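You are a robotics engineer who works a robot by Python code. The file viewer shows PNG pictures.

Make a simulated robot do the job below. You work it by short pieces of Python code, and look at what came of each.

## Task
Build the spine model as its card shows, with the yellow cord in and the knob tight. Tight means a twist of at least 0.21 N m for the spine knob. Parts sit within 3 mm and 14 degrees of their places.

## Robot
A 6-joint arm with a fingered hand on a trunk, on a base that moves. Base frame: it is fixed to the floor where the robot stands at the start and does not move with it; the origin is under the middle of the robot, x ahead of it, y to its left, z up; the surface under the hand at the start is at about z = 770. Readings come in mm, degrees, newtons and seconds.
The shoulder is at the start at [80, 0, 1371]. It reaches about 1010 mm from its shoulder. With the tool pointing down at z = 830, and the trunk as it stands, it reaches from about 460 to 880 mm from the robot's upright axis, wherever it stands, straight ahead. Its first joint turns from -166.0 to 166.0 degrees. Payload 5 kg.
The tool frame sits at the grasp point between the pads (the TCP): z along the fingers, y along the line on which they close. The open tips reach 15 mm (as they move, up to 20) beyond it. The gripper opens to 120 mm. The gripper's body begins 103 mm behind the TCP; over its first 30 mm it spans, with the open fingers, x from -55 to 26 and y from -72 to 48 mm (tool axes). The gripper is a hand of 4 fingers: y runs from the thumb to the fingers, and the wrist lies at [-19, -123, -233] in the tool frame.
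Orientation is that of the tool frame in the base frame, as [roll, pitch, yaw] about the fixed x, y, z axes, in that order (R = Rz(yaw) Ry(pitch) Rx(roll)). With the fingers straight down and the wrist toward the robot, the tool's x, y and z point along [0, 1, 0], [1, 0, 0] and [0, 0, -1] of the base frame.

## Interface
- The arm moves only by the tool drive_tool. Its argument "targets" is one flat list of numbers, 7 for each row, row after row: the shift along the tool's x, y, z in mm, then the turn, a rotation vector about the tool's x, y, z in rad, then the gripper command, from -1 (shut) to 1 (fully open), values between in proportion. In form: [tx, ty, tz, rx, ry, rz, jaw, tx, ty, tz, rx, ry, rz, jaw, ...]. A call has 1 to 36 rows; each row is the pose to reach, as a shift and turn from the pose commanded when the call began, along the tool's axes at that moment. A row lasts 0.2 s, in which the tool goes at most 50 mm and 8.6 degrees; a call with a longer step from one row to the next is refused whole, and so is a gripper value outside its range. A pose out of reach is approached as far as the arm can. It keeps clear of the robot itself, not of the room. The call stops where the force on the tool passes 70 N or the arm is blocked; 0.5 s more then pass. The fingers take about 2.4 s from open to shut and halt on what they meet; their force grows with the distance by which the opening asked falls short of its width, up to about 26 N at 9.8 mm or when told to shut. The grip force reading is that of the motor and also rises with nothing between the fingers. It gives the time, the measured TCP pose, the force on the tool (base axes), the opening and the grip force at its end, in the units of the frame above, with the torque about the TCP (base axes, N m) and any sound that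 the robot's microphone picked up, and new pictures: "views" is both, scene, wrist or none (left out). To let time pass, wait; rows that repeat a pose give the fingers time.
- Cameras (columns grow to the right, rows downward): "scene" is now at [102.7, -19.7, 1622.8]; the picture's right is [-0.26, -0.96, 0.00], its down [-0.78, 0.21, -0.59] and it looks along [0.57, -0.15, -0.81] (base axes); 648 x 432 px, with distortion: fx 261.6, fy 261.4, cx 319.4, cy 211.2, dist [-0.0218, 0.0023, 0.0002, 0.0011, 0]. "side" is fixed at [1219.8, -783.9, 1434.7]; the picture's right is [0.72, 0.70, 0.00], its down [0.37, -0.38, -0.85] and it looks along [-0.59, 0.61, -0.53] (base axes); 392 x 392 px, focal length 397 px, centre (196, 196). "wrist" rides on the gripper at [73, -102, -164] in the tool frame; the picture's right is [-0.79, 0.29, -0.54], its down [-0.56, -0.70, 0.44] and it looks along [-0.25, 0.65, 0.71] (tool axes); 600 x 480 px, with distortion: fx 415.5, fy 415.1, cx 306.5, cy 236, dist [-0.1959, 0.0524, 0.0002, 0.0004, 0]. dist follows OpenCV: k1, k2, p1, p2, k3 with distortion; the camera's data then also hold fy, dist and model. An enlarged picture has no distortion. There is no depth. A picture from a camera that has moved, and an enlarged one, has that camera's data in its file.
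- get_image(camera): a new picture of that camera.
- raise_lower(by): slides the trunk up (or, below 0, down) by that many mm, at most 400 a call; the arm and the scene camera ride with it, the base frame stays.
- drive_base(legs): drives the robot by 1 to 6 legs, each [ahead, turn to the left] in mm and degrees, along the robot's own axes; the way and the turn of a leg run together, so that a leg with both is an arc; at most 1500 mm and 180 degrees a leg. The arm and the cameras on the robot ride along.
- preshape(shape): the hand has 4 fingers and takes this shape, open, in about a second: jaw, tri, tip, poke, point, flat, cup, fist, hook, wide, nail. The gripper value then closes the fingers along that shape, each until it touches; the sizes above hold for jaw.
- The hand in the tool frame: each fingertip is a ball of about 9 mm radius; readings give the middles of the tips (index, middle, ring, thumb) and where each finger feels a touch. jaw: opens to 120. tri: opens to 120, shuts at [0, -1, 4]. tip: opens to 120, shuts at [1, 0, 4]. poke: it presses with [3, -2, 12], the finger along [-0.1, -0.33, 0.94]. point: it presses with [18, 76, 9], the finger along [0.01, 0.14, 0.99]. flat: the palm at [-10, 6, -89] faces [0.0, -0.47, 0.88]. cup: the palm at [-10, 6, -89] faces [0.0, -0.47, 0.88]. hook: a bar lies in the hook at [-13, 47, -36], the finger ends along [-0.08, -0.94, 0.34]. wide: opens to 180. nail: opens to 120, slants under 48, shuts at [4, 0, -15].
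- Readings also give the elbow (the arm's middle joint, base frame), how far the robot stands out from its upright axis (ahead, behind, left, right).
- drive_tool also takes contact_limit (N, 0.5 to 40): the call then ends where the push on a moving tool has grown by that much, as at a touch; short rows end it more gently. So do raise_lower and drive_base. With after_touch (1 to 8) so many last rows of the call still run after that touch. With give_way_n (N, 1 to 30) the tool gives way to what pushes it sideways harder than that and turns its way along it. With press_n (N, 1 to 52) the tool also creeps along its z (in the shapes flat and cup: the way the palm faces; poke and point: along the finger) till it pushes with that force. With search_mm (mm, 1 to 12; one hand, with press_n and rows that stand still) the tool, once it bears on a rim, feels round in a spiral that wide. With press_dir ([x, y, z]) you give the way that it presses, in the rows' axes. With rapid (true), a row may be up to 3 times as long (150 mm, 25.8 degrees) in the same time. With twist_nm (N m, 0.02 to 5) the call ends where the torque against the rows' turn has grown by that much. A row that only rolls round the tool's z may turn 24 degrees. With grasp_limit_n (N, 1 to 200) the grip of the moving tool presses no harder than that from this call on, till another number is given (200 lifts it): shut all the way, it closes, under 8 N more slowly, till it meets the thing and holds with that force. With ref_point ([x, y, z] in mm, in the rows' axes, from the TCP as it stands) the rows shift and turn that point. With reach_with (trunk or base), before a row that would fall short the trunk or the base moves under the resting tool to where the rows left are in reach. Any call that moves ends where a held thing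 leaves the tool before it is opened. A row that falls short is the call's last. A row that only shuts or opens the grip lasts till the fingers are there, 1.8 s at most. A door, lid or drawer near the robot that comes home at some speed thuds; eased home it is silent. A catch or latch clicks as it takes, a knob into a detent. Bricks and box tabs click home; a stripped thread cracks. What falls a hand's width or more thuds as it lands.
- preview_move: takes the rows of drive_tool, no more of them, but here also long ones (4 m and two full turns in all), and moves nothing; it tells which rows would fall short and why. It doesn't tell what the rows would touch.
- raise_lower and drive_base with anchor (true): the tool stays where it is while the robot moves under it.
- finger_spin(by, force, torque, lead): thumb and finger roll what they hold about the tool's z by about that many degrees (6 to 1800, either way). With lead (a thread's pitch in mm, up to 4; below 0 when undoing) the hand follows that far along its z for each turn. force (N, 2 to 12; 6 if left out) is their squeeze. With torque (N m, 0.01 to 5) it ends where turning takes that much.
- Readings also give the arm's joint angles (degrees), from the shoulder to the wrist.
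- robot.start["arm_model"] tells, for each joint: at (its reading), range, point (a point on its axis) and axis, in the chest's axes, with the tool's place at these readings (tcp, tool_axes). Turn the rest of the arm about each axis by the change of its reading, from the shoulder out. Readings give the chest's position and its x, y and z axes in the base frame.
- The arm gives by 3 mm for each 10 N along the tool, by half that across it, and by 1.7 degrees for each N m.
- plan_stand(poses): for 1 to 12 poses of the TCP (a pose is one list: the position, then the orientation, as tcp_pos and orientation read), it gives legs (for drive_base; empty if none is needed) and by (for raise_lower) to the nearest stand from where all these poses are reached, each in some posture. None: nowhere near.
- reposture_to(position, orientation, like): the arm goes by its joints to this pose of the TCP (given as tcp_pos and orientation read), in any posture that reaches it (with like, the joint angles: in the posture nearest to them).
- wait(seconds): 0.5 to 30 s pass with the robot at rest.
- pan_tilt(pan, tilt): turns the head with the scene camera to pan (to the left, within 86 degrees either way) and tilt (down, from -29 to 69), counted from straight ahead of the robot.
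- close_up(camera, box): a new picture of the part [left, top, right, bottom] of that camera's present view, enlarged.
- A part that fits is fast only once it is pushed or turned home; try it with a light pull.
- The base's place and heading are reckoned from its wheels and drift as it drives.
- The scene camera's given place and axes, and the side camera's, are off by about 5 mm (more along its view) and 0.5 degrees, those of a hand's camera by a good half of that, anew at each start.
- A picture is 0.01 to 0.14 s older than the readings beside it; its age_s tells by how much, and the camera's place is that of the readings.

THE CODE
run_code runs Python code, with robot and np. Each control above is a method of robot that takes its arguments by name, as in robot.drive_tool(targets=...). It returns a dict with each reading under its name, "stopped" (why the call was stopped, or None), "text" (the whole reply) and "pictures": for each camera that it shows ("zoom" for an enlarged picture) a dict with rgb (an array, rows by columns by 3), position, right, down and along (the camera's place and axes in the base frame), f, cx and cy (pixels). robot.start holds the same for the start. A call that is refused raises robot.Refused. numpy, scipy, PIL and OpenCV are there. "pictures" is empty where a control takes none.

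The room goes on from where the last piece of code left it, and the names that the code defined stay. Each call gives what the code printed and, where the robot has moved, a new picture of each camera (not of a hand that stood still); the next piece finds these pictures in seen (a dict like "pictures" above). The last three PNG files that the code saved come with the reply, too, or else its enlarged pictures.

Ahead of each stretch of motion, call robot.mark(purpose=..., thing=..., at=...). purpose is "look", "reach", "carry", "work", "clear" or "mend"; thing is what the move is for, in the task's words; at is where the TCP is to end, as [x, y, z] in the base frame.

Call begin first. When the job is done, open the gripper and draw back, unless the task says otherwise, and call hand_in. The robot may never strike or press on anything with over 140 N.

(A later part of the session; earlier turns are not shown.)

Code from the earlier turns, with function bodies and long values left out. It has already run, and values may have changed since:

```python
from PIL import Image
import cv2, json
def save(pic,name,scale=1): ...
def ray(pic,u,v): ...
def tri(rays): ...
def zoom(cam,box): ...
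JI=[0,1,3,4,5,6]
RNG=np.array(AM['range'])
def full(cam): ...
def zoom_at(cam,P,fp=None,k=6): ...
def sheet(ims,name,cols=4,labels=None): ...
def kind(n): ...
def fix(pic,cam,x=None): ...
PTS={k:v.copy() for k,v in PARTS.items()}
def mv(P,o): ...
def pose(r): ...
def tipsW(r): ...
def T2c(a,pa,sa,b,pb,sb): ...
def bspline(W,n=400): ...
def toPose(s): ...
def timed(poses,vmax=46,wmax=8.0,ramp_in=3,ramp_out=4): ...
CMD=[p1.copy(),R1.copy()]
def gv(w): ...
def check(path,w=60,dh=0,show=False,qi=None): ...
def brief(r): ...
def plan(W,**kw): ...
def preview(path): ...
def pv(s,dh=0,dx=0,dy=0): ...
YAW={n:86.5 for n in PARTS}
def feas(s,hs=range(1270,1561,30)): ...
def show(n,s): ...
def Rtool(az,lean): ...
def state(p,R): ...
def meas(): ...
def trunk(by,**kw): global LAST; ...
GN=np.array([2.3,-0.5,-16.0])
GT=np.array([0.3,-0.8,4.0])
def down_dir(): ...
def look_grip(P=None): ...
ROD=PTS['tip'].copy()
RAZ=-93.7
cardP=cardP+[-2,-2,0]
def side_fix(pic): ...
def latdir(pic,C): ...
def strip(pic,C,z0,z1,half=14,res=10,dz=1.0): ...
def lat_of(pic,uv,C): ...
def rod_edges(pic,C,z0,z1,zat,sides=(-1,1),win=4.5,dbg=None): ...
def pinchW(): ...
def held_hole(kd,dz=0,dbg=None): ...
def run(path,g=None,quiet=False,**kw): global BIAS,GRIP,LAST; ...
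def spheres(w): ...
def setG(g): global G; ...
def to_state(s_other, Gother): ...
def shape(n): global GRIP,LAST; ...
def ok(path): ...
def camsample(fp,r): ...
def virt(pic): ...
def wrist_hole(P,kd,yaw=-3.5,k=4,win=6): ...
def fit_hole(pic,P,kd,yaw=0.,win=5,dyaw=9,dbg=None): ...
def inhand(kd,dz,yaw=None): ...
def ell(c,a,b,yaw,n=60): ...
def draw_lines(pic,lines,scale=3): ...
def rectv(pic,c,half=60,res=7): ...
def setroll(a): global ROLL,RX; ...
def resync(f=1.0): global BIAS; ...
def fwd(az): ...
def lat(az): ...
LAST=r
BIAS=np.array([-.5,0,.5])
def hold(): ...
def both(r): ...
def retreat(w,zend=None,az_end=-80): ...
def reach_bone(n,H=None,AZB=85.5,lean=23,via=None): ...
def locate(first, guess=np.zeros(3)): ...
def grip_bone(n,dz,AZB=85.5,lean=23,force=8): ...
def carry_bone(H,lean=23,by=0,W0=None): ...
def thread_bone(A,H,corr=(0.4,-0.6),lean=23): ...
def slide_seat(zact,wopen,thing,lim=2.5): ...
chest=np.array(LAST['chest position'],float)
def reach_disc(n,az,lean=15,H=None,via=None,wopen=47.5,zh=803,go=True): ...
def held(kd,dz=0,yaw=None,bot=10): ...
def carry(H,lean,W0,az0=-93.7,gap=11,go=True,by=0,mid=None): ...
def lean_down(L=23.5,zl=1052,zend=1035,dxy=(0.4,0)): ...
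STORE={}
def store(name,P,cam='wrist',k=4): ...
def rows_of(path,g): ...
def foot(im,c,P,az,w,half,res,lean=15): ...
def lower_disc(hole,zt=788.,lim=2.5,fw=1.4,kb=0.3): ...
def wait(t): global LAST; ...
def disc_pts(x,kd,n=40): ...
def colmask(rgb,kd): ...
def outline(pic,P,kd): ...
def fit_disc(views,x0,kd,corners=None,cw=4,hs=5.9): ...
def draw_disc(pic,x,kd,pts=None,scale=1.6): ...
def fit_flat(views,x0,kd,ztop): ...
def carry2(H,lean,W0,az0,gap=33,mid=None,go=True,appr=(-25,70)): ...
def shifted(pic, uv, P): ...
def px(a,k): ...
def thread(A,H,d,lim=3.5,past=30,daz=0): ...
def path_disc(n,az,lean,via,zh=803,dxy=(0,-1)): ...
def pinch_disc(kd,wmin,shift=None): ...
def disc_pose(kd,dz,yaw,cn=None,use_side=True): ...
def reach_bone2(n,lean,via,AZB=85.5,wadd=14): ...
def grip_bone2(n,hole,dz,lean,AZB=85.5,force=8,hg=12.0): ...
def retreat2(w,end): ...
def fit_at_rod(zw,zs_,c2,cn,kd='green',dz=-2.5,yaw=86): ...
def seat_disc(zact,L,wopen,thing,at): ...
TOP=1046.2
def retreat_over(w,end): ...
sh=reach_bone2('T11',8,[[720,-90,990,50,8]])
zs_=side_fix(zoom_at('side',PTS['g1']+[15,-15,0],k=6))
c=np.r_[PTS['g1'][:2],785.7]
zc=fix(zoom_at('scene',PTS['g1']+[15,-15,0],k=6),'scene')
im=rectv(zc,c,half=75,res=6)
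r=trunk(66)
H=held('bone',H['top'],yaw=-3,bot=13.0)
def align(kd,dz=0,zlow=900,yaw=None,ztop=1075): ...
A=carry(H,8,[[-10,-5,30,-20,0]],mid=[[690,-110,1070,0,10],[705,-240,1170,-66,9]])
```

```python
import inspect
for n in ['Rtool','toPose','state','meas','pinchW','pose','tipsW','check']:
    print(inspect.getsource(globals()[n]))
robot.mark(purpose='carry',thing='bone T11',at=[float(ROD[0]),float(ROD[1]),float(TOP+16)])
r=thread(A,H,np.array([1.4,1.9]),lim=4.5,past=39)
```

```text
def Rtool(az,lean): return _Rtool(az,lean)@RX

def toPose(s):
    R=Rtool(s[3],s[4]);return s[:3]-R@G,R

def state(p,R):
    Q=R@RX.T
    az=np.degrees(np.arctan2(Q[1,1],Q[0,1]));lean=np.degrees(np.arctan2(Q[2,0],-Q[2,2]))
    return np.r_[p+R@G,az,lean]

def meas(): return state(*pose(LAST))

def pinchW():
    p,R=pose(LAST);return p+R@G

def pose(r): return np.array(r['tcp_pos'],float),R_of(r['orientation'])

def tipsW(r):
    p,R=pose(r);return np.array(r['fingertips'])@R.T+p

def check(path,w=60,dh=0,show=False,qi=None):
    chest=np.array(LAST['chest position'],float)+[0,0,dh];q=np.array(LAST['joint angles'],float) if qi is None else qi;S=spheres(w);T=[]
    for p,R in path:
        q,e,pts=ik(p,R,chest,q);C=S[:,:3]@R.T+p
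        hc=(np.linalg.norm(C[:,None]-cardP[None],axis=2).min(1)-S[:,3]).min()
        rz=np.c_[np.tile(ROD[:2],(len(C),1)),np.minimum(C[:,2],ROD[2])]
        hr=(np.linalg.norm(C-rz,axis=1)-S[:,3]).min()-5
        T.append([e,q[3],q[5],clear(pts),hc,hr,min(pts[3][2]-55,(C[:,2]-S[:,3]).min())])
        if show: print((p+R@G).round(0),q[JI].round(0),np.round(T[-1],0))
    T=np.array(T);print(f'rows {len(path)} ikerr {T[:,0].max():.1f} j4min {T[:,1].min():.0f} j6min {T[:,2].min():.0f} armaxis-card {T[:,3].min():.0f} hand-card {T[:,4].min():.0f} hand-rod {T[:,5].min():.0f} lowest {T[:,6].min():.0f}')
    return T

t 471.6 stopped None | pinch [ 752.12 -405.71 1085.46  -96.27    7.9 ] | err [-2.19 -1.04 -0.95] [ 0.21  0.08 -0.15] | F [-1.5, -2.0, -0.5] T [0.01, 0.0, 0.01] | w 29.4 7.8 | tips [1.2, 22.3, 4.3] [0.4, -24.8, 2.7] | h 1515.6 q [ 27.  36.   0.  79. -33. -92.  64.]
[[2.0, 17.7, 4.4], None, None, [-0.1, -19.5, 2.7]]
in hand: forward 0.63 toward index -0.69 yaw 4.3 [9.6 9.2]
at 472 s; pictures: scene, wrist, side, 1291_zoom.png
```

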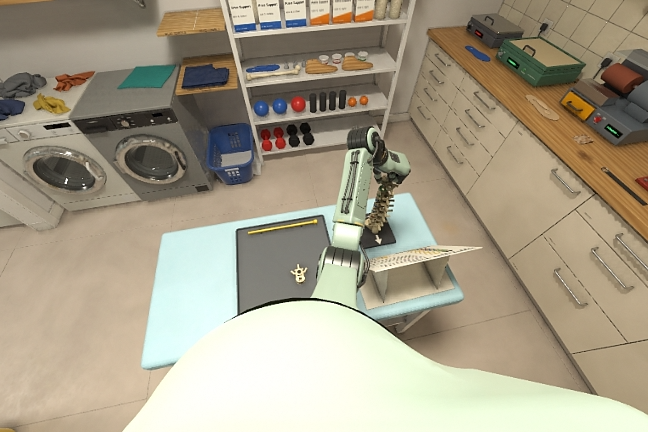

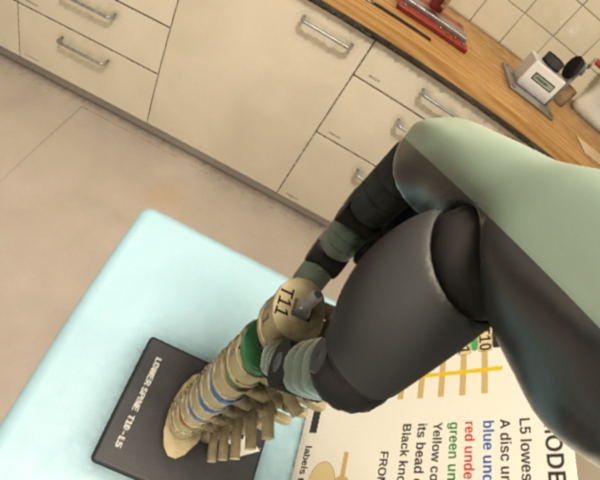

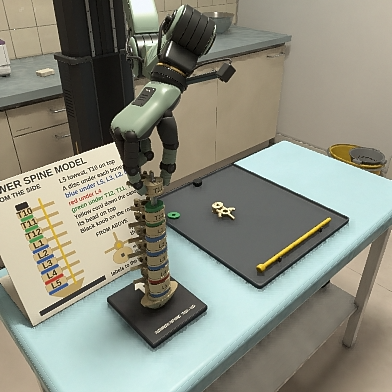

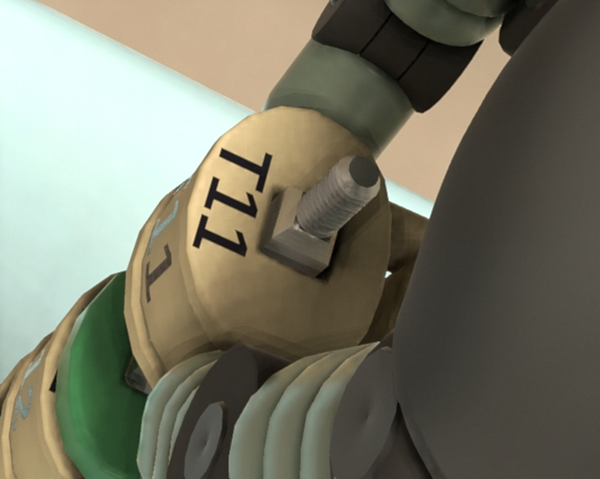

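```python
slide_seat(TOP+13,48,'bone T11')
```

```text
t 472.7 stopped None | pinch [ 752.52 -407.41 1066.66  -96.27    7.9 ] | err [-0.96 -1.64 -2.21] [ 0.21  0.08 -0.15] | F [-0.7, 0.5, 0.0] T [0.01, -0.04, 0.01] | w 29.6 7.6 | tips [1.2, 22.3, 4.3] [0.1, -26.2, 2.8] | h 1515.6 q [ 27.  35.   0.  77. -33. -90.  65.]
t 474.6 stopped stopped in row 7: the force on the tool changed by as much as was asked; the commanded pose now lies on the row's line, as far along as the tool got | pinch [ 752.22 -408.31 1060.56  -96.27    7.9 ] | err [-1.26 -2.54 -1.59] [ 0.21  0.08 -0.15] | F [-0.3, 0.5, 0.2] T [0.02, -0.05, -0.02] | w 28.8 7.9 | tips [0.9, 20.0, 5.6] [-0.4, -25.2, 3.1] | h 1515.6 q [ 27.  35.   0.  77. -33. -89.  66.]
seated at 1060.5586149319186 expected 1059.2
t 476.3 stopped None | pinch [ 752.52 -408.31 1060.36  -96.27    7.9 ] | err [-0.96 -2.54 -1.79] [ 0.21  0.08 -0.15] | F [0.4, 0.1, -0.4] T [0.03, -0.03, 0.04] | w 49.6 0.1 | tips [-0.1, 33.3, 4.1] [-1.6, -34.0, 2.4] | h 1515.6 q [ 27.  35.   0.  77. -33. -89.  66.]
at 476 s; pictures: scene, wrist, side, a.png
```

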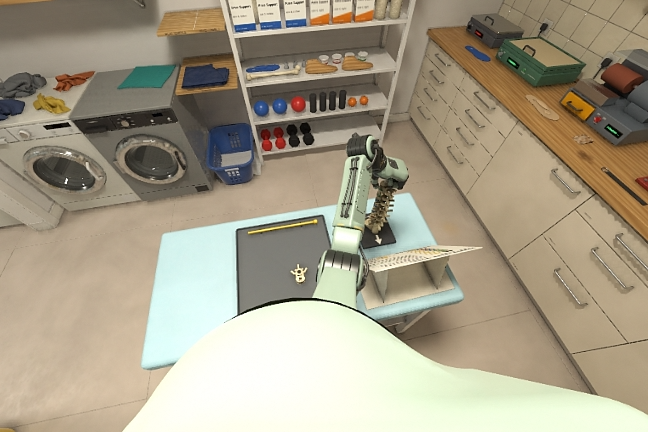

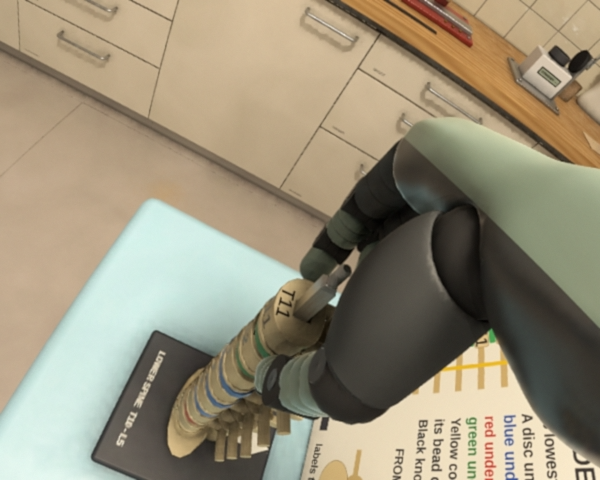

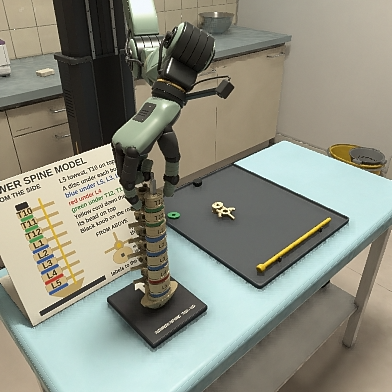

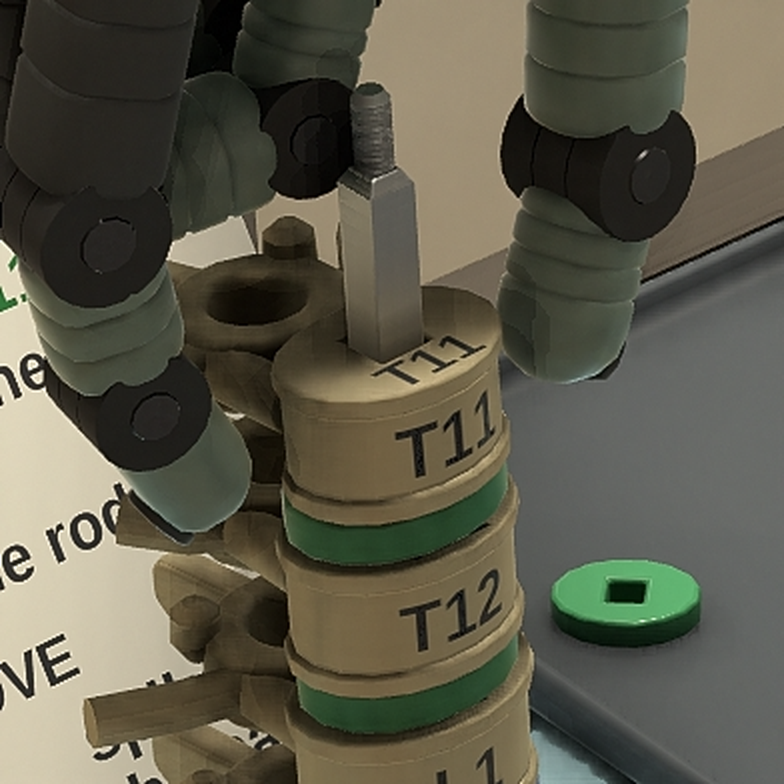

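```python
TOP=1067.7
robot.mark(purpose='clear',thing='bone T11',at=[670.,-240.,1090.])
retreat2(50,[670,-240,1090,-45,12])
shape('nail');setroll(2.0)
b=PTS['g1'];print(b,YAW['g1'])
e=np.r_[b[:2]+[1,-0.5],801,147,4]
via=[np.r_[640,-150,1040,30,12],np.r_[560,-115,930,115,8]]
path=plan(via+[e+[0,0,60,-4,0],e+[0,0,34,0,0],e+[0,0,17,0,0],e],ramp_out=5);T=check(path,w=60,show=True)
preview(path[:36])
```

```text
rows 11 ikerr 0.0 j4min 79 j6min -95 armaxis-card 204 hand-card 180 hand-rod 3 lowest 1061
[  3.  19.  29.  38.  54.  65.  80.  95. 106. 115. 119.]
t 478.8 stopped None | pinch [ 668.73 -242.73 1087.33  -45.12   12.  ] | err [-1.28 -2.72 -2.67] [-0.07 -0.07 -0.12] | F [-0.8, 1.0, -1.2] T [0.0, 0.03, -0.01] | w 49.6 0.0 | tips [-0.1, 33.3, 4.1] [-1.6, -34.0, 2.4] | h 1515.6 q [ 30.  10.   0. 120.  -0. -90.  19.]
[ 521.31 -149.04  785.69] 41.5
[ 666. -241. 1106.] [ 30.  10. 120.   1. -90.  17.] [   0.  120.  -90.  224.  171.  116. 1066.]
[ 665. -236. 1102.] [ 31.   9. 120.   4. -89.  14.] [   0.  120.  -89.  222.  167.  123. 1065.]
[ 662. -229. 1097.] [ 33.   9. 119.   9. -89.   8.] [   0.  119.  -89.  219.  160.  126. 1065.]
[ 659. -220. 1089.] [ 34.   9. 118.  15. -89.   0.] [   0.  118.  -89.  213.  152.  130. 1064.]
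[ 656. -211. 1082.] [ 36.   9. 117.  21. -90.  -7.] [   0.  117.  -90.  207.  145.  135. 1064.]
[ 652. -202. 1074.] [ 37.   9. 115.  26. -91. -15.] [   0.  115.  -91.  200.  137.  143. 1063.]
[ 648. -194. 1066.] [ 38.  10. 112.  30. -93. -22.] [   0.  112.  -93.  192.  131.  153. 1055.]
[ 644. -186. 1058.] [ 38.  11. 110.  34. -96. -29.] [   0.  110.  -96.  185.  125.  160. 1047.]
[ 640. -178. 1050.] [ 38.  12. 107.  37. -98. -36.] [   0.  107.  -98.  178.  119.  169. 1038.]
[ 635. -171. 1042.] [  38.   13.  104.   39. -101.  -43.] [   0.  104. -101.  171.  114.  179. 1030.]
[ 630. -164. 1033.] [  38.   14.  101.   41. -104.  -50.] [   0.  101. -104.  164.  110.  182. 1021.]
[ 625. -158. 1024.] [  37.   15.   98.   42. -107.  -57.] [   0.   98. -107.  159.  105.  180. 1013.]
[ 619. -152. 1015.] [  37.   16.   95.   43. -109.  -63.] [   0.   95. -109.  154.  102.  172. 1003.]
[ 613. -147. 1006.] [  36.   17.   92.   43. -112.  -70.] [   0.   92. -112.  150.   99.  159.  994.]
[ 607. -142.  996.] [  35.   18.   89.   42. -115.  -77.] [   0.   89. -115.  147.   96.  147.  984.]
[ 601. -138.  986.] [  34.   18.   87.   41. -115.  -84.] [  11.   87. -115.  142.   93.  138.  974.]
[ 594. -135.  975.] [  32.   17.   85.   39. -115.  -91.] [  21.   85. -115.  138.   85.  131.  964.]
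[ 586. -132.  964.] [  31.   17.   83.   37. -115.  -99.] [  31.   83. -115.  135.   78.  126.  953.]
[ 579. -130.  953.] [  29.   17.   80.   34. -115. -106.] [  40.   80. -115.  134.   73.  125.  942.]
[ 571. -129.  941.] [  28.   17.   78.   30. -115. -114.] [  46.   78. -115.  134.   70.  127.  930.]
[ 562. -129.  929.] [  26.   18.   74.   26. -115. -123.] [  51.   74. -115.  135.   69.  131.  917.]
[ 554. -130.  916.] [  25.   19.   70.   22. -115. -131.] [  54.   70. -115.  137.   67.  138.  904.]
[ 545. -133.  901.] [  24.   33.   40.   16. -115. -144.] [  52.   40. -115.  157.   65.  147.  889.]
[ 536. -138.  884.] [  23.   30.   43.   12. -115. -152.] [  46.   43. -115.  151.   60.  156.  872.]
[ 528. -144.  866.] [  23.   25.   50.    8. -115. -158.] [  38.   50. -115.  143.   55.  162.  855.]
[ 523. -149.  847.] [  22.   22.   54.    5. -115. -164.] [  24.   54. -115.  139.   48.  167.  835.]
[ 522. -150.  824.] [  22.   21.   55.    4. -115. -167.] [   5.   55. -115.  137.   40.  170.  812.]
[ 522. -150.  809.] [  22.   21.   53.    4. -113. -167.] [   0.   53. -113.  135.   32.  171.  797.]
[ 522. -150.  801.] [  22.   22.   50.    4. -111. -168.] [   0.   50. -111.  135.   29.  171.  790.]
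rows 29 ikerr 53.6 j4min 40 j6min -115 armaxis-card 134 hand-card 29 hand-rod 116 lowest 790
would fall short: row 16, 17, 18, 19, 20, 21, 22, 23, 24, 25, 26, 27, 28, 29 (row 16: joint 5 at its end (1 is at the shoulder); short by 10.0 mm and 8.0 degrees; another posture of the arm reaches the last pose; with reach_with the robot looks for a place from which the rows are in reach)
fingertips at the last pose, as now bent (base frame): [[466.0, -110.0, 784.0], [536.0, -136.0, 841.0], [551.0, -121.0, 849.0], [579.0, -184.0, 780.0]]
at 480 s; pictures: scene, wrist, side
```

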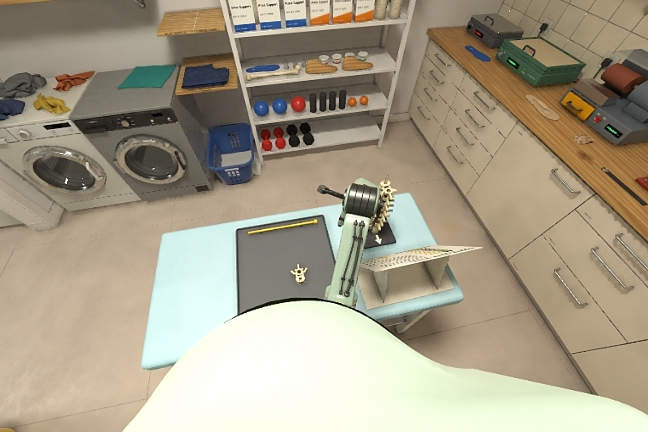

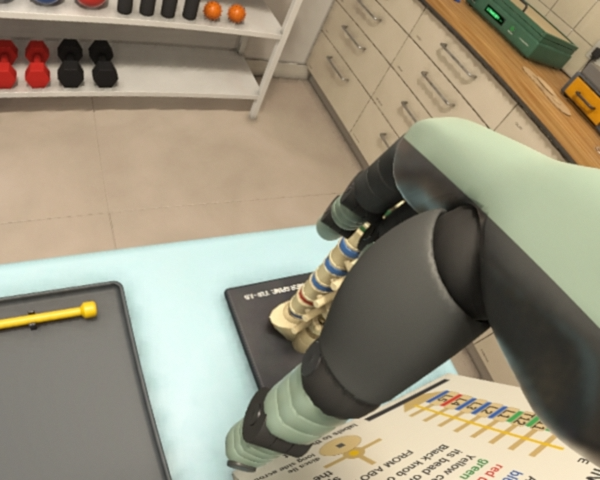

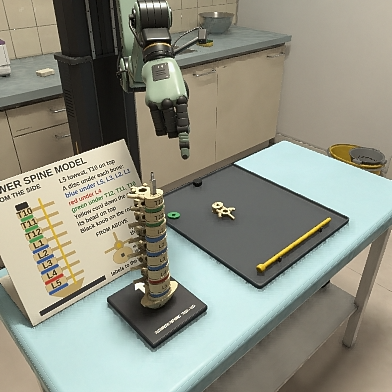

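```python
print(RNG,JI,chest,LAST['chest position'])
for az in (-33,-40,-48,131,140,147):
    for ln in (0,4,10,16):
        show('g1',np.r_[b[:2],788,az,ln])
```

```text
[[-164.  164.]
 [ -66.  124.]
 [   0.    0.]
 [   2.  147.]
 [-164.  164.]
 [-115.  115.]
 [-172.  172.]] [0, 1, 3, 4, 5, 6] [ 108.4   -0.4 1499.5] [108.0, -1.3, 1515.6]
g1 [-33.   0.] None
g1 [-33.   4.] None
g1 [-33.  10.] ((1540, -32, 13, 154), (1540, -32, 13, 154))
g1 [-33.  16.] ((1510, -39, 11, 150), (1540, -34, 21, 150))
g1 [-40.   0.] None
g1 [-40.   4.] None
g1 [-40.  10.] None
g1 [-40.  16.] ((1540, -30, 10, 163), (1540, -30, 10, 163))
g1 [-48.   0.] None
g1 [-48.   4.] None
g1 [-48.  10.] None
g1 [-48.  16.] None
g1 [131.   0.] ((1510, -108, 240, 94), (1540, -100, 261, 101))
g1 [131.   4.] ((1510, -108, 250, 105), (1540, -99, 274, 113))
g1 [131.  10.] ((1510, -107, 268, 121), (1540, -96, 301, 133))
g1 [131.  16.] ((1510, -105, 291, 138), (1510, -105, 291, 138))
g1 [140.   0.] ((1510, -109, 247, 110), (1540, -100, 269, 117))
g1 [140.   4.] ((1510, -108, 255, 121), (1540, -99, 280, 129))
g1 [140.  10.] ((1510, -107, 270, 137), (1540, -97, 303, 147))
g1 [140.  16.] ((1510, -106, 289, 153), (1510, -106, 289, 153))
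g1 [147.   0.] ((1510, -109, 250, 122), (1540, -101, 273, 128))
g1 [147.   4.] ((1510, -109, 257, 132), (1540, -100, 282, 140))
g1 [147.  10.] ((1510, -108, 269, 148), (1540, -98, 300, 158))
g1 [147.  16.] ((1510, -107, 285, 163), (1510, -107, 285, 163))
at 480 s; pictures: none, as the robot has not moved
```

```python
e=np.r_[b[:2]+[1,-0.5],801,145,4]
for via in ([np.r_[660,-170,980,5,12],np.r_[630,-120,860,85,10],np.r_[560,-135,835,135,6]],
            [np.r_[670,-170,970,0,14],np.r_[640,-120,850,80,14],np.r_[560,-135,830,130,8]],
            [np.r_[650,-170,960,5,12],np.r_[610,-125,850,70,12],np.r_[550,-135,830,125,8]]):
    path=plan(via+[e+[0,0,27,-2,0],e+[0,0,14,0,0],e],ramp_out=5);T=check(path,w=50);print(T[:,2].round(0));print(ok(path))
```

```text
rows 29 ikerr 1.7 j4min 47 j6min -115 armaxis-card 105 hand-card 25 hand-rod 99 lowest 790
[ -89.  -88.  -86.  -84.  -83.  -83.  -84.  -85.  -87.  -89.  -91.  -93.  -96.  -98. -100. -102. -103. -105. -106. -107. -108. -109. -111. -113. -114. -115.
 -115. -113. -111.]
would fall short: row 26, 27 (row 26: joint 5 at its end (1 is at the shoulder); short by 8.0 mm and 3.0 degrees; another posture of the arm reaches the last pose; with reach_with the robot looks for a place from which the rows are in reach)
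False
rows 29 ikerr 0.7 j4min 41 j6min -115 armaxis-card 100 hand-card 25 hand-rod 91 lowest 790
[ -89.  -87.  -85.  -82.  -81.  -81.  -82.  -83.  -85.  -87.  -89.  -92.  -94.  -96.  -98.  -99. -101. -102. -103. -104. -105. -107. -109. -112. -114. -115.
 -115. -113. -111.]
would fall short: row 26, 27 (row 26: joint 5 at its end (1 is at the shoulder); short by 5.0 mm and 2.0 degrees; another posture of the arm reaches the last pose; with reach_with the robot looks for a place from which the rows are in reach)
False
rows 29 ikerr 1.9 j4min 50 j6min -115 armaxis-card 84 hand-card 25 hand-rod 111 lowest 790
[ -89.  -87.  -85.  -83.  -82.  -82.  -82.  -83.  -85.  -87.  -89.  -92.  -94.  -96.  -99. -100. -102. -104. -105. -107. -108. -110. -112. -113. -115. -115.
 -115. -113. -111.]
would fall short: row 26, 27 (row 26: joint 5 at its end (1 is at the shoulder); short by 8.0 mm and 5.0 degrees; another posture of the arm reaches the last pose; with reach_with the robot looks for a place from which the rows are in reach)
False
at 480 s; pictures: scene, wrist, side
```

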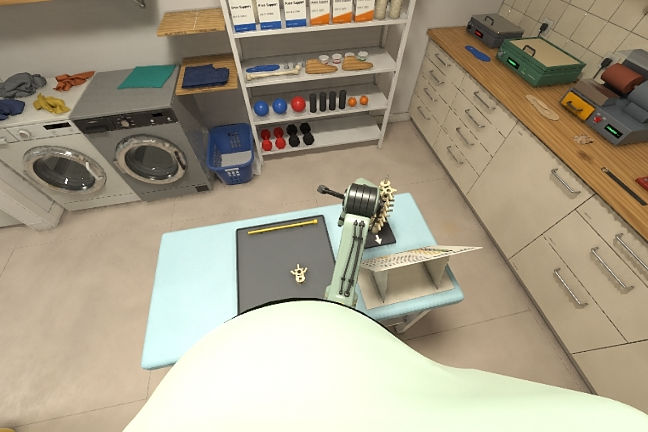

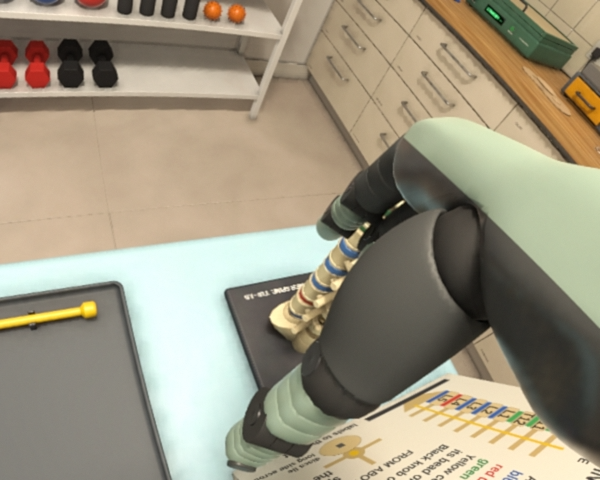

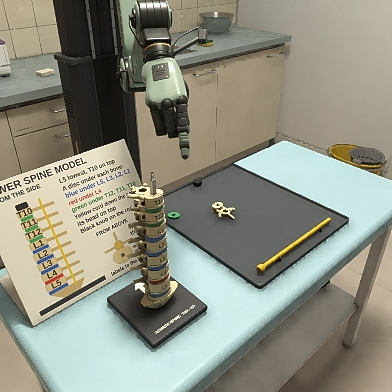

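```python
for az in (140,145,148):
    for ln in (3,6,9):
        p,R=toPose(np.r_[b[:2],787,az,ln]);S=spheres(40);C=S[:,:3]@R.T+p
        d=np.linalg.norm(C[:,None]-cardP[None],axis=2).min(1)-S[:,3];print(az,ln,d.min().round(0),S[d.argmin()])
for z in (1160,1135,1085):
    print(feas(np.r_[752,-405,z,12,3]))
via=[np.r_[655,-165,975,8,12],np.r_[610,-120,860,85,11],np.r_[545,-138,845,135,7]]
e=np.r_[b[:2]+[1,-0.5],801,146,5]
path=plan(via+[e+[0,0,32,-2,0],e+[0,0,15,0,0],e],ramp_out=5);T=check(path,w=50,dh=20,show=True)
```

```text
140 3 7.0 [  73. -102. -164.   30.]
140 6 13.0 [  73. -102. -164.   30.]
140 9 18.0 [  73. -102. -164.   30.]
145 3 16.0 [  73. -102. -164.   30.]
145 6 21.0 [  73. -102. -164.   30.]
145 9 27.0 [  73. -102. -164.   30.]
148 3 21.0 [  73. -102. -164.   30.]
148 6 26.0 [  73. -102. -164.   30.]
148 9 31.0 [  73. -102. -164.   30.]
[(1270, -112, 348, 104), (1300, -111, 342, 113), (1330, -109, 337, 124), (1360, -107, 331, 136), (1390, -105, 324, 151), (1420, -102, 318, 167), (1450, -100, 312, 184), (1480, -97, 306, 204), (1510, -94, 300, 225), (1540, -91, 296, 247)]
[(1270, -111, 343, 87), (1300, -109, 338, 97), (1330, -107, 332, 110), (1360, -105, 325, 124), (1390, -103, 319, 140), (1420, -100, 313, 157), (1450, -97, 307, 176), (1480, -95, 301, 197), (1510, -91, 296, 219), (1540, -88, 292, 243)]
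[(1270, -108, 334, 57), (1300, -106, 327, 71), (1330, -104, 321, 86), (1360, -101, 315, 103), (1390, -98, 309, 122), (1420, -96, 303, 142), (1450, -92, 298, 164), (1480, -89, 294, 186), (1510, -86, 290, 209), (1540, -82, 288, 233)]
[ 667. -241. 1103.] [ 30.   8. 118.   1. -86.  17.] [   0.  118.  -86.  233.  173.  119. 1083.]
[ 666. -235. 1093.] [ 31.   7. 117.   4. -84.  13.] [   0.  117.  -84.  228.  166.  122. 1082.]
[ 664. -227. 1079.] [ 32.   6. 116.   9. -82.   7.] [   0.  116.  -82.  220.  157.  123. 1068.]
[ 662. -217. 1061.] [ 34.   6. 113.  14. -81.  -1.] [   0.  113.  -81.  208.  146.  127. 1050.]
[ 660. -207. 1043.] [ 35.   5. 110.  20. -80. -10.] [   0.  110.  -80.  194.  136.  135. 1032.]
[ 657. -197. 1026.] [ 36.   6. 107.  25. -81. -18.] [   0.  107.  -81.  180.  126.  145. 1015.]
[ 654. -188. 1010.] [ 36.   6. 104.  29. -82. -27.] [  0. 104. -82. 166. 118. 153. 998.]
[ 651. -180.  994.] [ 37.   7. 100.  33. -83. -35.] [  0. 100. -83. 152. 108. 161. 983.]
[ 648. -172.  979.] [ 37.   8.  96.  36. -85. -43.] [  0.  96. -85. 140. 101. 170. 968.]
[ 644. -165.  965.] [ 37.  10.  91.  38. -87. -51.] [  0.  91. -87. 129.  94. 178. 953.]
[ 640. -159.  951.] [ 37.  12.  87.  40. -90. -59.] [  0.  87. -90. 121.  90. 170. 940.]
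[ 636. -153.  938.] [ 36.  13.  82.  40. -92. -66.] [  0.  82. -92. 114.  79. 156. 927.]
[ 631. -148.  926.] [ 36.  15.  77.  40. -94. -73.] [  0.  77. -94. 110.  68. 142. 914.]
[ 626. -143.  914.] [ 35.  17.  73.  40. -97. -80.] [  0.  73. -97. 108.  59. 131. 903.]
[ 621. -140.  904.] [ 34.  19.  68.  39. -99. -87.] [  0.  68. -99. 108.  53. 121. 892.]
[ 616. -136.  894.] [  33.   21.   64.   37. -100.  -95.] [   0.   64. -100.  111.   48.  113.  883.]
[ 610. -134.  885.] [  32.   23.   59.   35. -102. -102.] [   0.   59. -102.  115.   45.  108.  874.]
[ 603. -132.  877.] [  30.   24.   55.   33. -104. -109.] [   0.   55. -104.  120.   44.  106.  865.]
[ 596. -131.  869.] [  29.   26.   52.   30. -105. -115.] [   0.   52. -105.  126.   44.  107.  858.]
[ 588. -130.  863.] [  28.   27.   49.   27. -106. -122.] [   0.   49. -106.  132.   45.  111.  851.]
[ 580. -130.  857.] [  26.   27.   47.   23. -107. -129.] [   0.   47. -107.  138.   47.  118.  845.]
[ 571. -132.  852.] [  25.   27.   47.   20. -108. -136.] [   0.   47. -108.  142.   49.  126.  841.]
[ 561. -134.  848.] [  24.   26.   47.   16. -110. -142.] [   0.   47. -110.  146.   50.  136.  837.]
[ 550. -138.  845.] [  23.   25.   49.   13. -112. -149.] [   0.   49. -112.  147.   51.  147.  834.]
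[ 540. -141.  841.] [  23.   24.   51.    9. -113. -155.] [   0.   51. -113.  147.   50.  156.  830.]
[ 530. -146.  836.] [  22.   23.   52.    7. -113. -161.] [   0.   52. -113.  145.   46.  163.  824.]
[ 523. -149.  823.] [  22.   22.   50.    5. -111. -165.] [   0.   50. -111.  142.   39.  169.  812.]
[ 522. -150.  808.] [  22.   24.   45.    4. -108. -166.] [   0.   45. -108.  141.   32.  171.  797.]
[ 522. -150.  801.] [  22.   25.   42.    4. -106. -166.] [   0.   42. -106.  140.   29.  171.  790.]
rows 29 ikerr 0.0 j4min 42 j6min -113 armaxis-card 108 hand-card 29 hand-rod 106 lowest 790
at 480 s; pictures: none, as the robot has not moved
```

```python
robot.mark(purpose='reach',thing='green disc',at=[float(b[0]),float(b[1]),772.])
r=trunk(21)
e=np.r_[b[:2]+[1,-0.5],802,147,5]
path=plan(via+[e+[0,0,30,-2,0],e+[0,0,15,0,0],e],ramp_out=5);T=check(path,w=50)
assert ok(path+[toPose(e-[0,0,d,0,0]) for d in (8,18)]) and T[:,4].min()>24
r=run(path,np.interp(np.arange(len(path)),[0,12],[.8,gv(39)]))
dz=0.5*(BIAS[2]+pose(r)[0][2]-CMD[0][2])
o=wrist_hole(b+[1,0,-dz],kind('g1'),yaw=(YAW['g1']+45)%90-45,win=7);print('hole',o['P'],round(o['yaw'],1),o['size'],'dz',dz);Image.fromarray(o['img']).save('c.png')
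zw=zoom('wrist',[200,270,350,400]);save(zw,'a.png',1.4);save(zoom_at('side',b+[0,0,10],k=6),'b.png',2)
print(tipsW(r))
```

```text
t 480.7 stopped None | pinch [ 666.83 -242.98 1128.91  -45.14   12.1 ] | err [-0.15  0.87  3.62] [ 0.18  0.04 -0.11] | F [0.1, 0.1, -0.9] T [0.03, 0.0, 0.01] | w 116.3 0.0 | tips [0.2, 67.5, 4.1] [0.1, -69.7, 1.3] | h 1533.2 q [ 30.  10.   0. 120.  -0. -90.  19.]
rows 29 ikerr 0.0 j4min 44 j6min -114 armaxis-card 107 hand-card 31 hand-rod 106 lowest 791
t 487.0 stopped None | pinch [ 522.08 -147.52  806.21  147.19    4.7 ] | err [-0.21  2.11  4.21] [ 0.31 -0.08  0.19] | F [0.5, 0.2, -0.1] T [0.02, -0.03, 0.0] | w 39.4 0.1 | tips [2.7, 29.0, -13.3] [1.9, -29.9, -15.3] | h 1533.7 q [  22.   23.    0.   45.    4. -108. -167.]
hole [ 524.99 -153.05  782.32] 41.3 [10.5 10.5] dz 3.36998428215702
[[ 496.93 -131.94  804.63]
 [ 535.68 -135.68  843.55]
 [ 551.76 -119.55  851.99]
 [ 546.89 -163.2   804.4 ]]
at 487 s; pictures: scene, wrist, side, c.png, a.png, b.png
```

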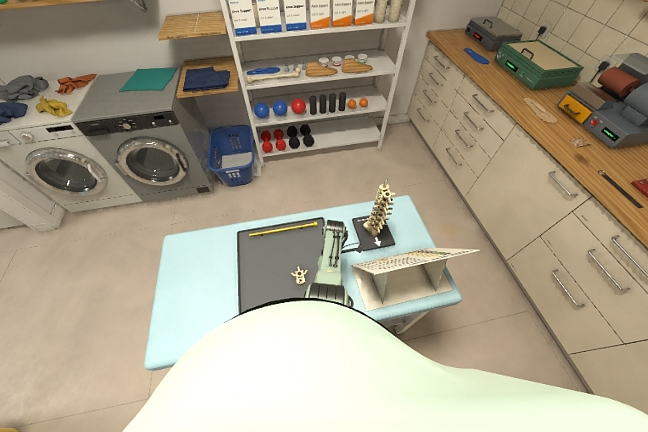

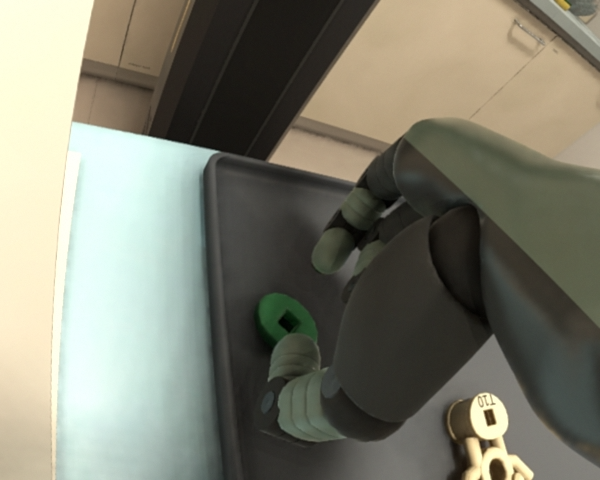

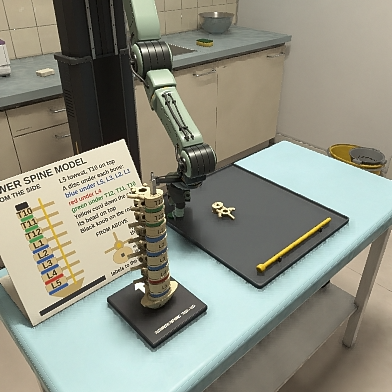

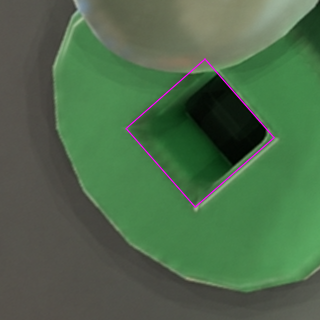

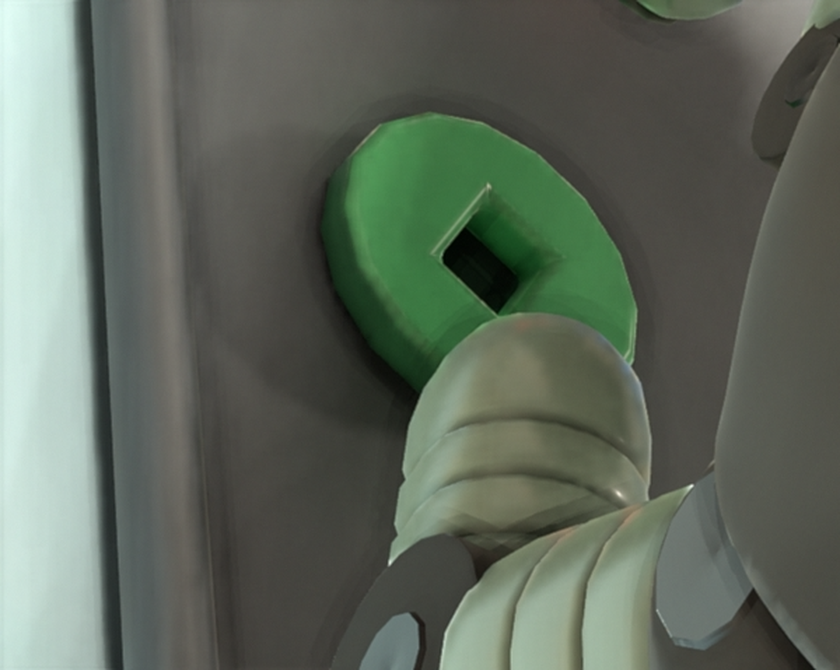

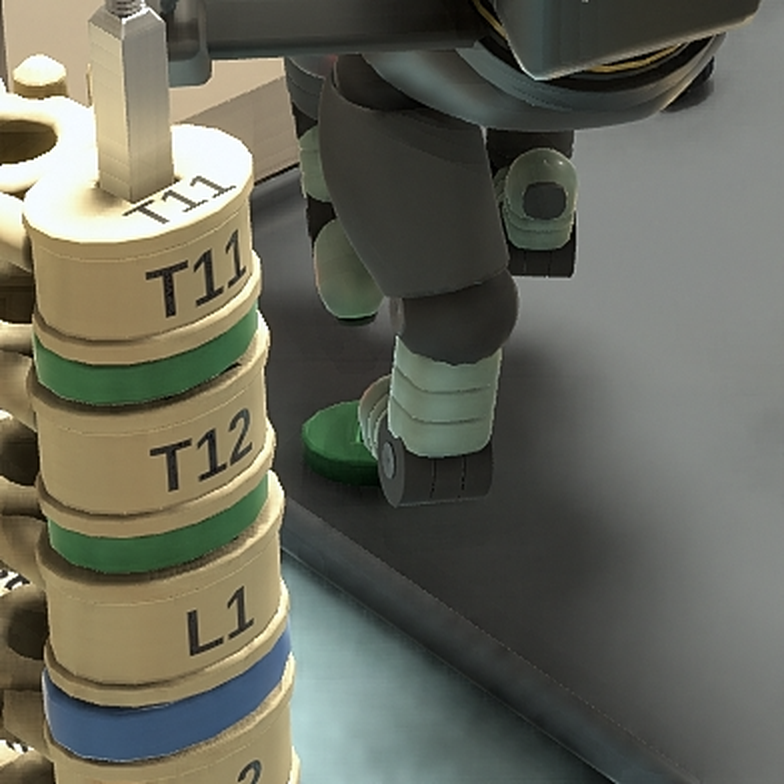

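```python
zv=virt(zoom('wrist',[170,250,370,410]))
c=o['P'].copy();im=rectv(zv,c,half=50,res=7)
def mk(im,c,P,r=0,col=(255,0,255),res=7):
    n=im.shape[0];x=(n-1)/2-(P[1]-c[1])*res;y=(n-1)/2-(P[0]-c[0])*res
    cv2.drawMarker(im,(int(x),int(y)),col,cv2.MARKER_CROSS,9,1)
    if r: cv2.circle(im,(int(x),int(y)),int(r*res),col,1)
xy=c[:2]-1.0*fwd(147)
for sg in (1,-1): mk(im,c,xy+sg*29.5*lat(147),9)
Image.fromarray(im).save('a.png')
```

```text
at 487 s; pictures: a.png
```

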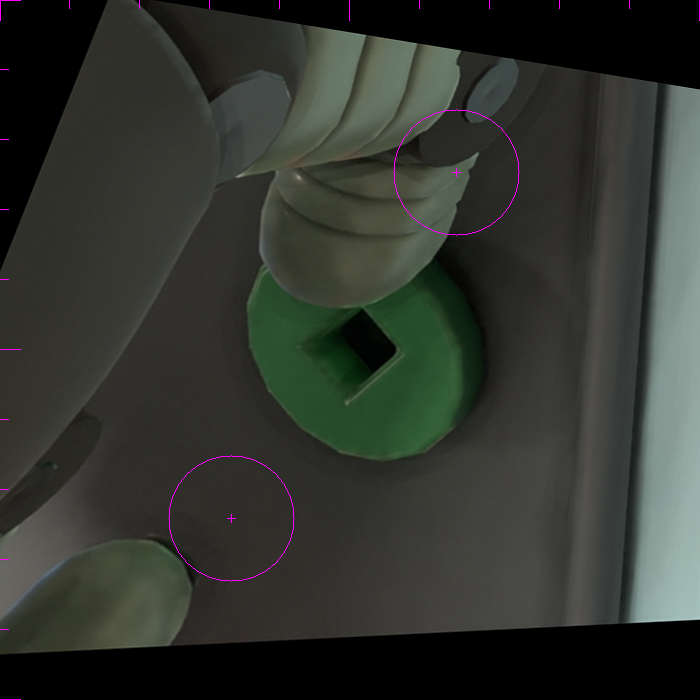

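```python
hole=o['P'].copy();hole[:2]+=2.2*lat(147)
r=lower_disc(hole,zt=784.,lim=2.5,fw=1.0,kb=0.2)
print(tipsW(r))
save(zoom('wrist',[200,270,350,400]),'a.png',1.4);save(zoom_at('side',b+[0,0,5],k=6),'b.png',2)
```

```text
t 489.9 stopped stopped in row 11: the force on the tool changed by as much as was asked; the commanded pose now lies on the row's line, as far along as the tool got | pinch [ 523.33 -148.29  787.41  147.11    4.7 ] | err [-0.27  2.53  2.53] [ 0.2  -0.25  0.11] | F [0.4, 0.5, 1.8] T [-0.05, -0.06, 0.02] | w 38.9 0.1 | tips [2.7, 29.0, -13.3] [3.2, -28.7, -17.1] | h 1533.7 q [  22.   27.    0.   36.    4. -102. -168.]
touch [None, None, None, [-2.0, -30.7, -7.6]]
[[ 498.21 -132.67  785.73]
 [ 536.84 -136.4   824.78]
 [ 552.92 -120.28  833.23]
 [ 546.55 -164.36  787.65]]
at 490 s; pictures: scene, wrist, side, a.png, b.png
```

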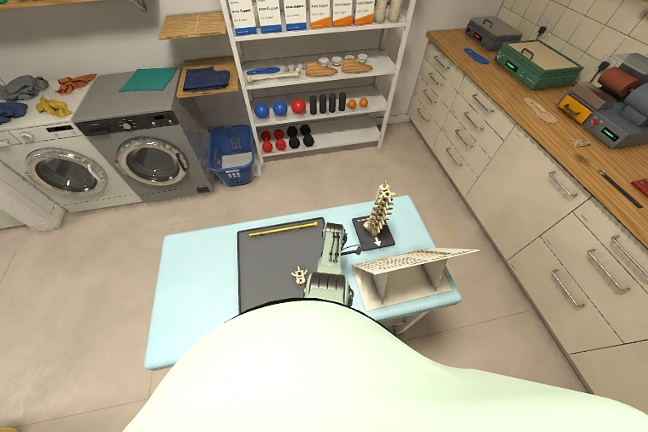

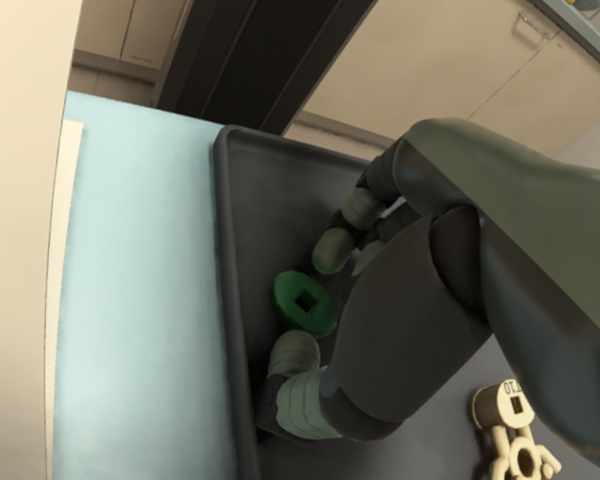

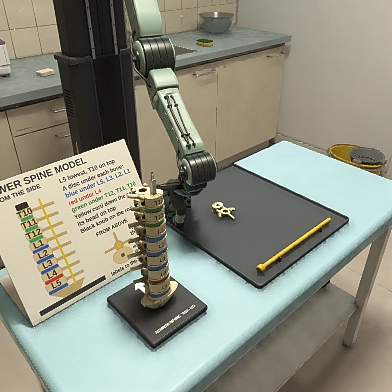

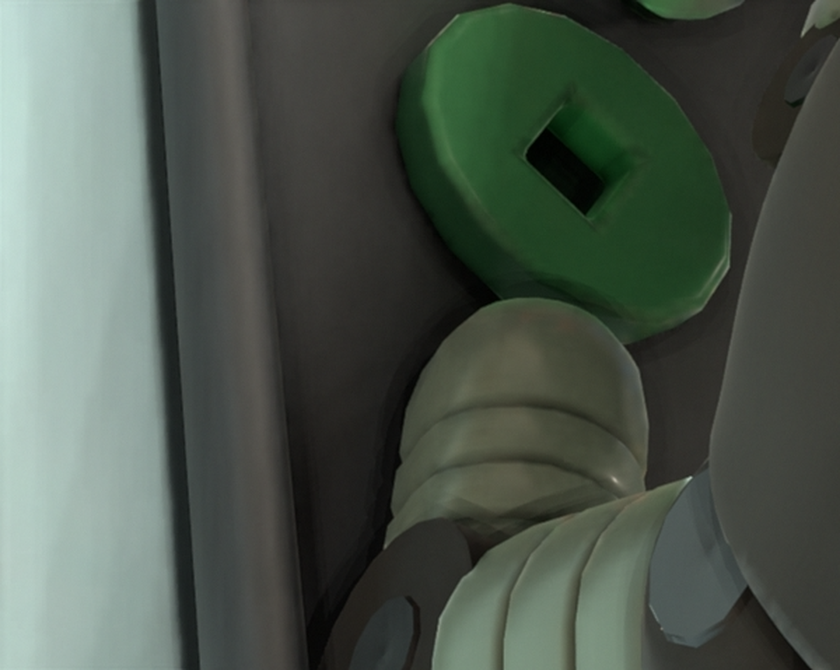

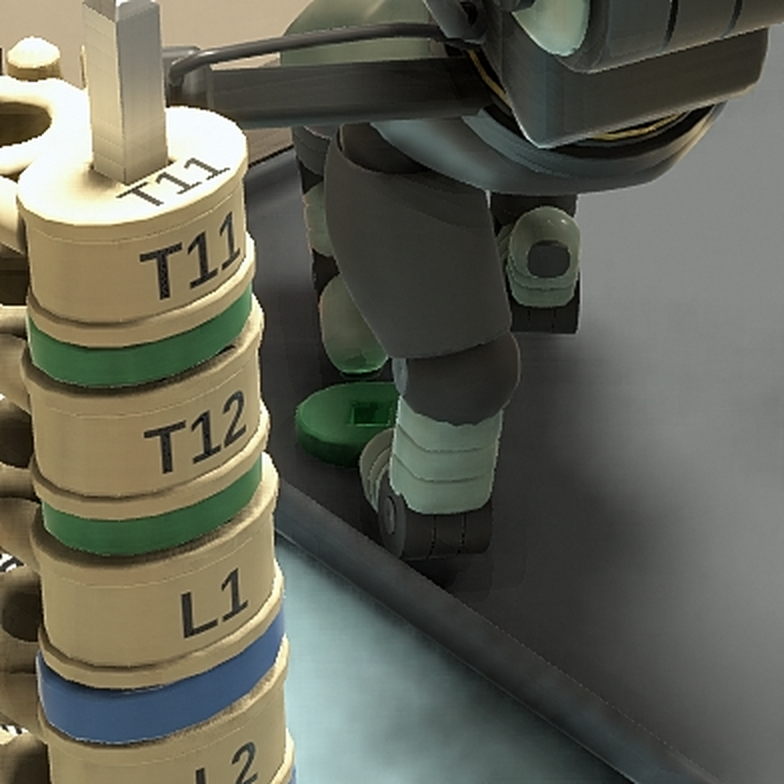

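```python
o=inhand('green',-2.0,yaw=41.5);print(o['P'])
```

```text
in hand: forward 1.85 toward index -0.99 yaw -16.0 [10.5 10.5]
[ 523.49 -152.85  782.88]
at 490 s; pictures: 1324_zoom.png
```

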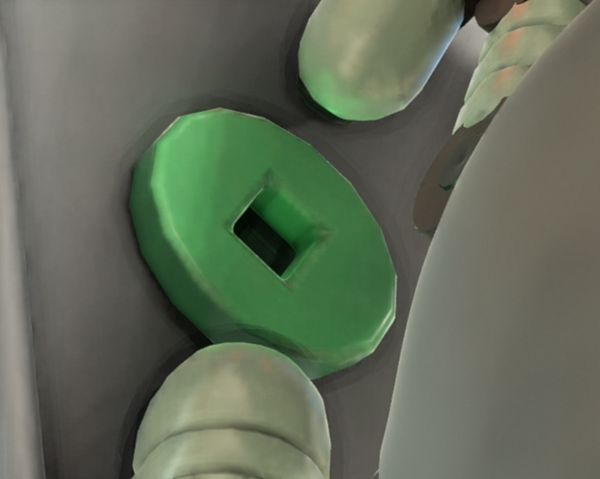

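```python
robot.mark(purpose='carry',thing='green disc',at=[float(ROD[0]),float(ROD[1]),float(TOP+0)])
okk=pinch_disc('green',16);print(okk)
H=held('green',-2.5,yaw=50,bot=9.5);print(H)
save(zoom('wrist',[240,240,370,370]),'a.png',1.4);save(zoom_at('side',pinchW(),k=6),'b.png',2)
```

```text
t 491.4 stopped None | pinch [ 522.78 -148.92  786.11  147.19    4.7 ] | err [-0.87  1.93  1.23] [ 0.31 -0.08  0.19] | F [1.1, -0.5, 2.5] T [-0.05, 0.01, -0.04] | w 22.8 5.1 | tips [4.6, 18.9, -14.8] [2.4, -23.1, -17.8] | h 1533.7 q [  22.   27.    0.   36.    4. -102. -168.]
[[5.1, 13.0, -12.6], None, None, [1.9, -16.1, -13.2]]
t 492.4 stopped None | pinch [ 523.82 -149.31  805.01  147.11    4.6 ] | err [0.23 1.53 0.13] [ 0.28 -0.3   0.11] | F [1.1, -0.3, 0.5] T [0.0, 0.0, -0.02] | w 21.7 4.7 | tips [4.4, 18.1, -13.6] [2.7, -22.2, -17.1] | h 1533.7 q [  22.   24.    0.   45.    4. -108. -167.]
[[4.2, 12.7, -12.0], None, None, [2.3, -14.8, -12.6]]
True
in hand: forward 2.38 toward index -0.62 yaw -14.0 [11.3 10.5]
{'kd': 'green', 'top': -2.5, 'bot': 9.5, 'f': np.float64(2.3785048097414143), 'l': np.float64(-0.6231608488197623), 'yaw': np.float64(-13.973384379475348)}
at 492 s; pictures: scene, wrist, side, a.png, b.png
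```

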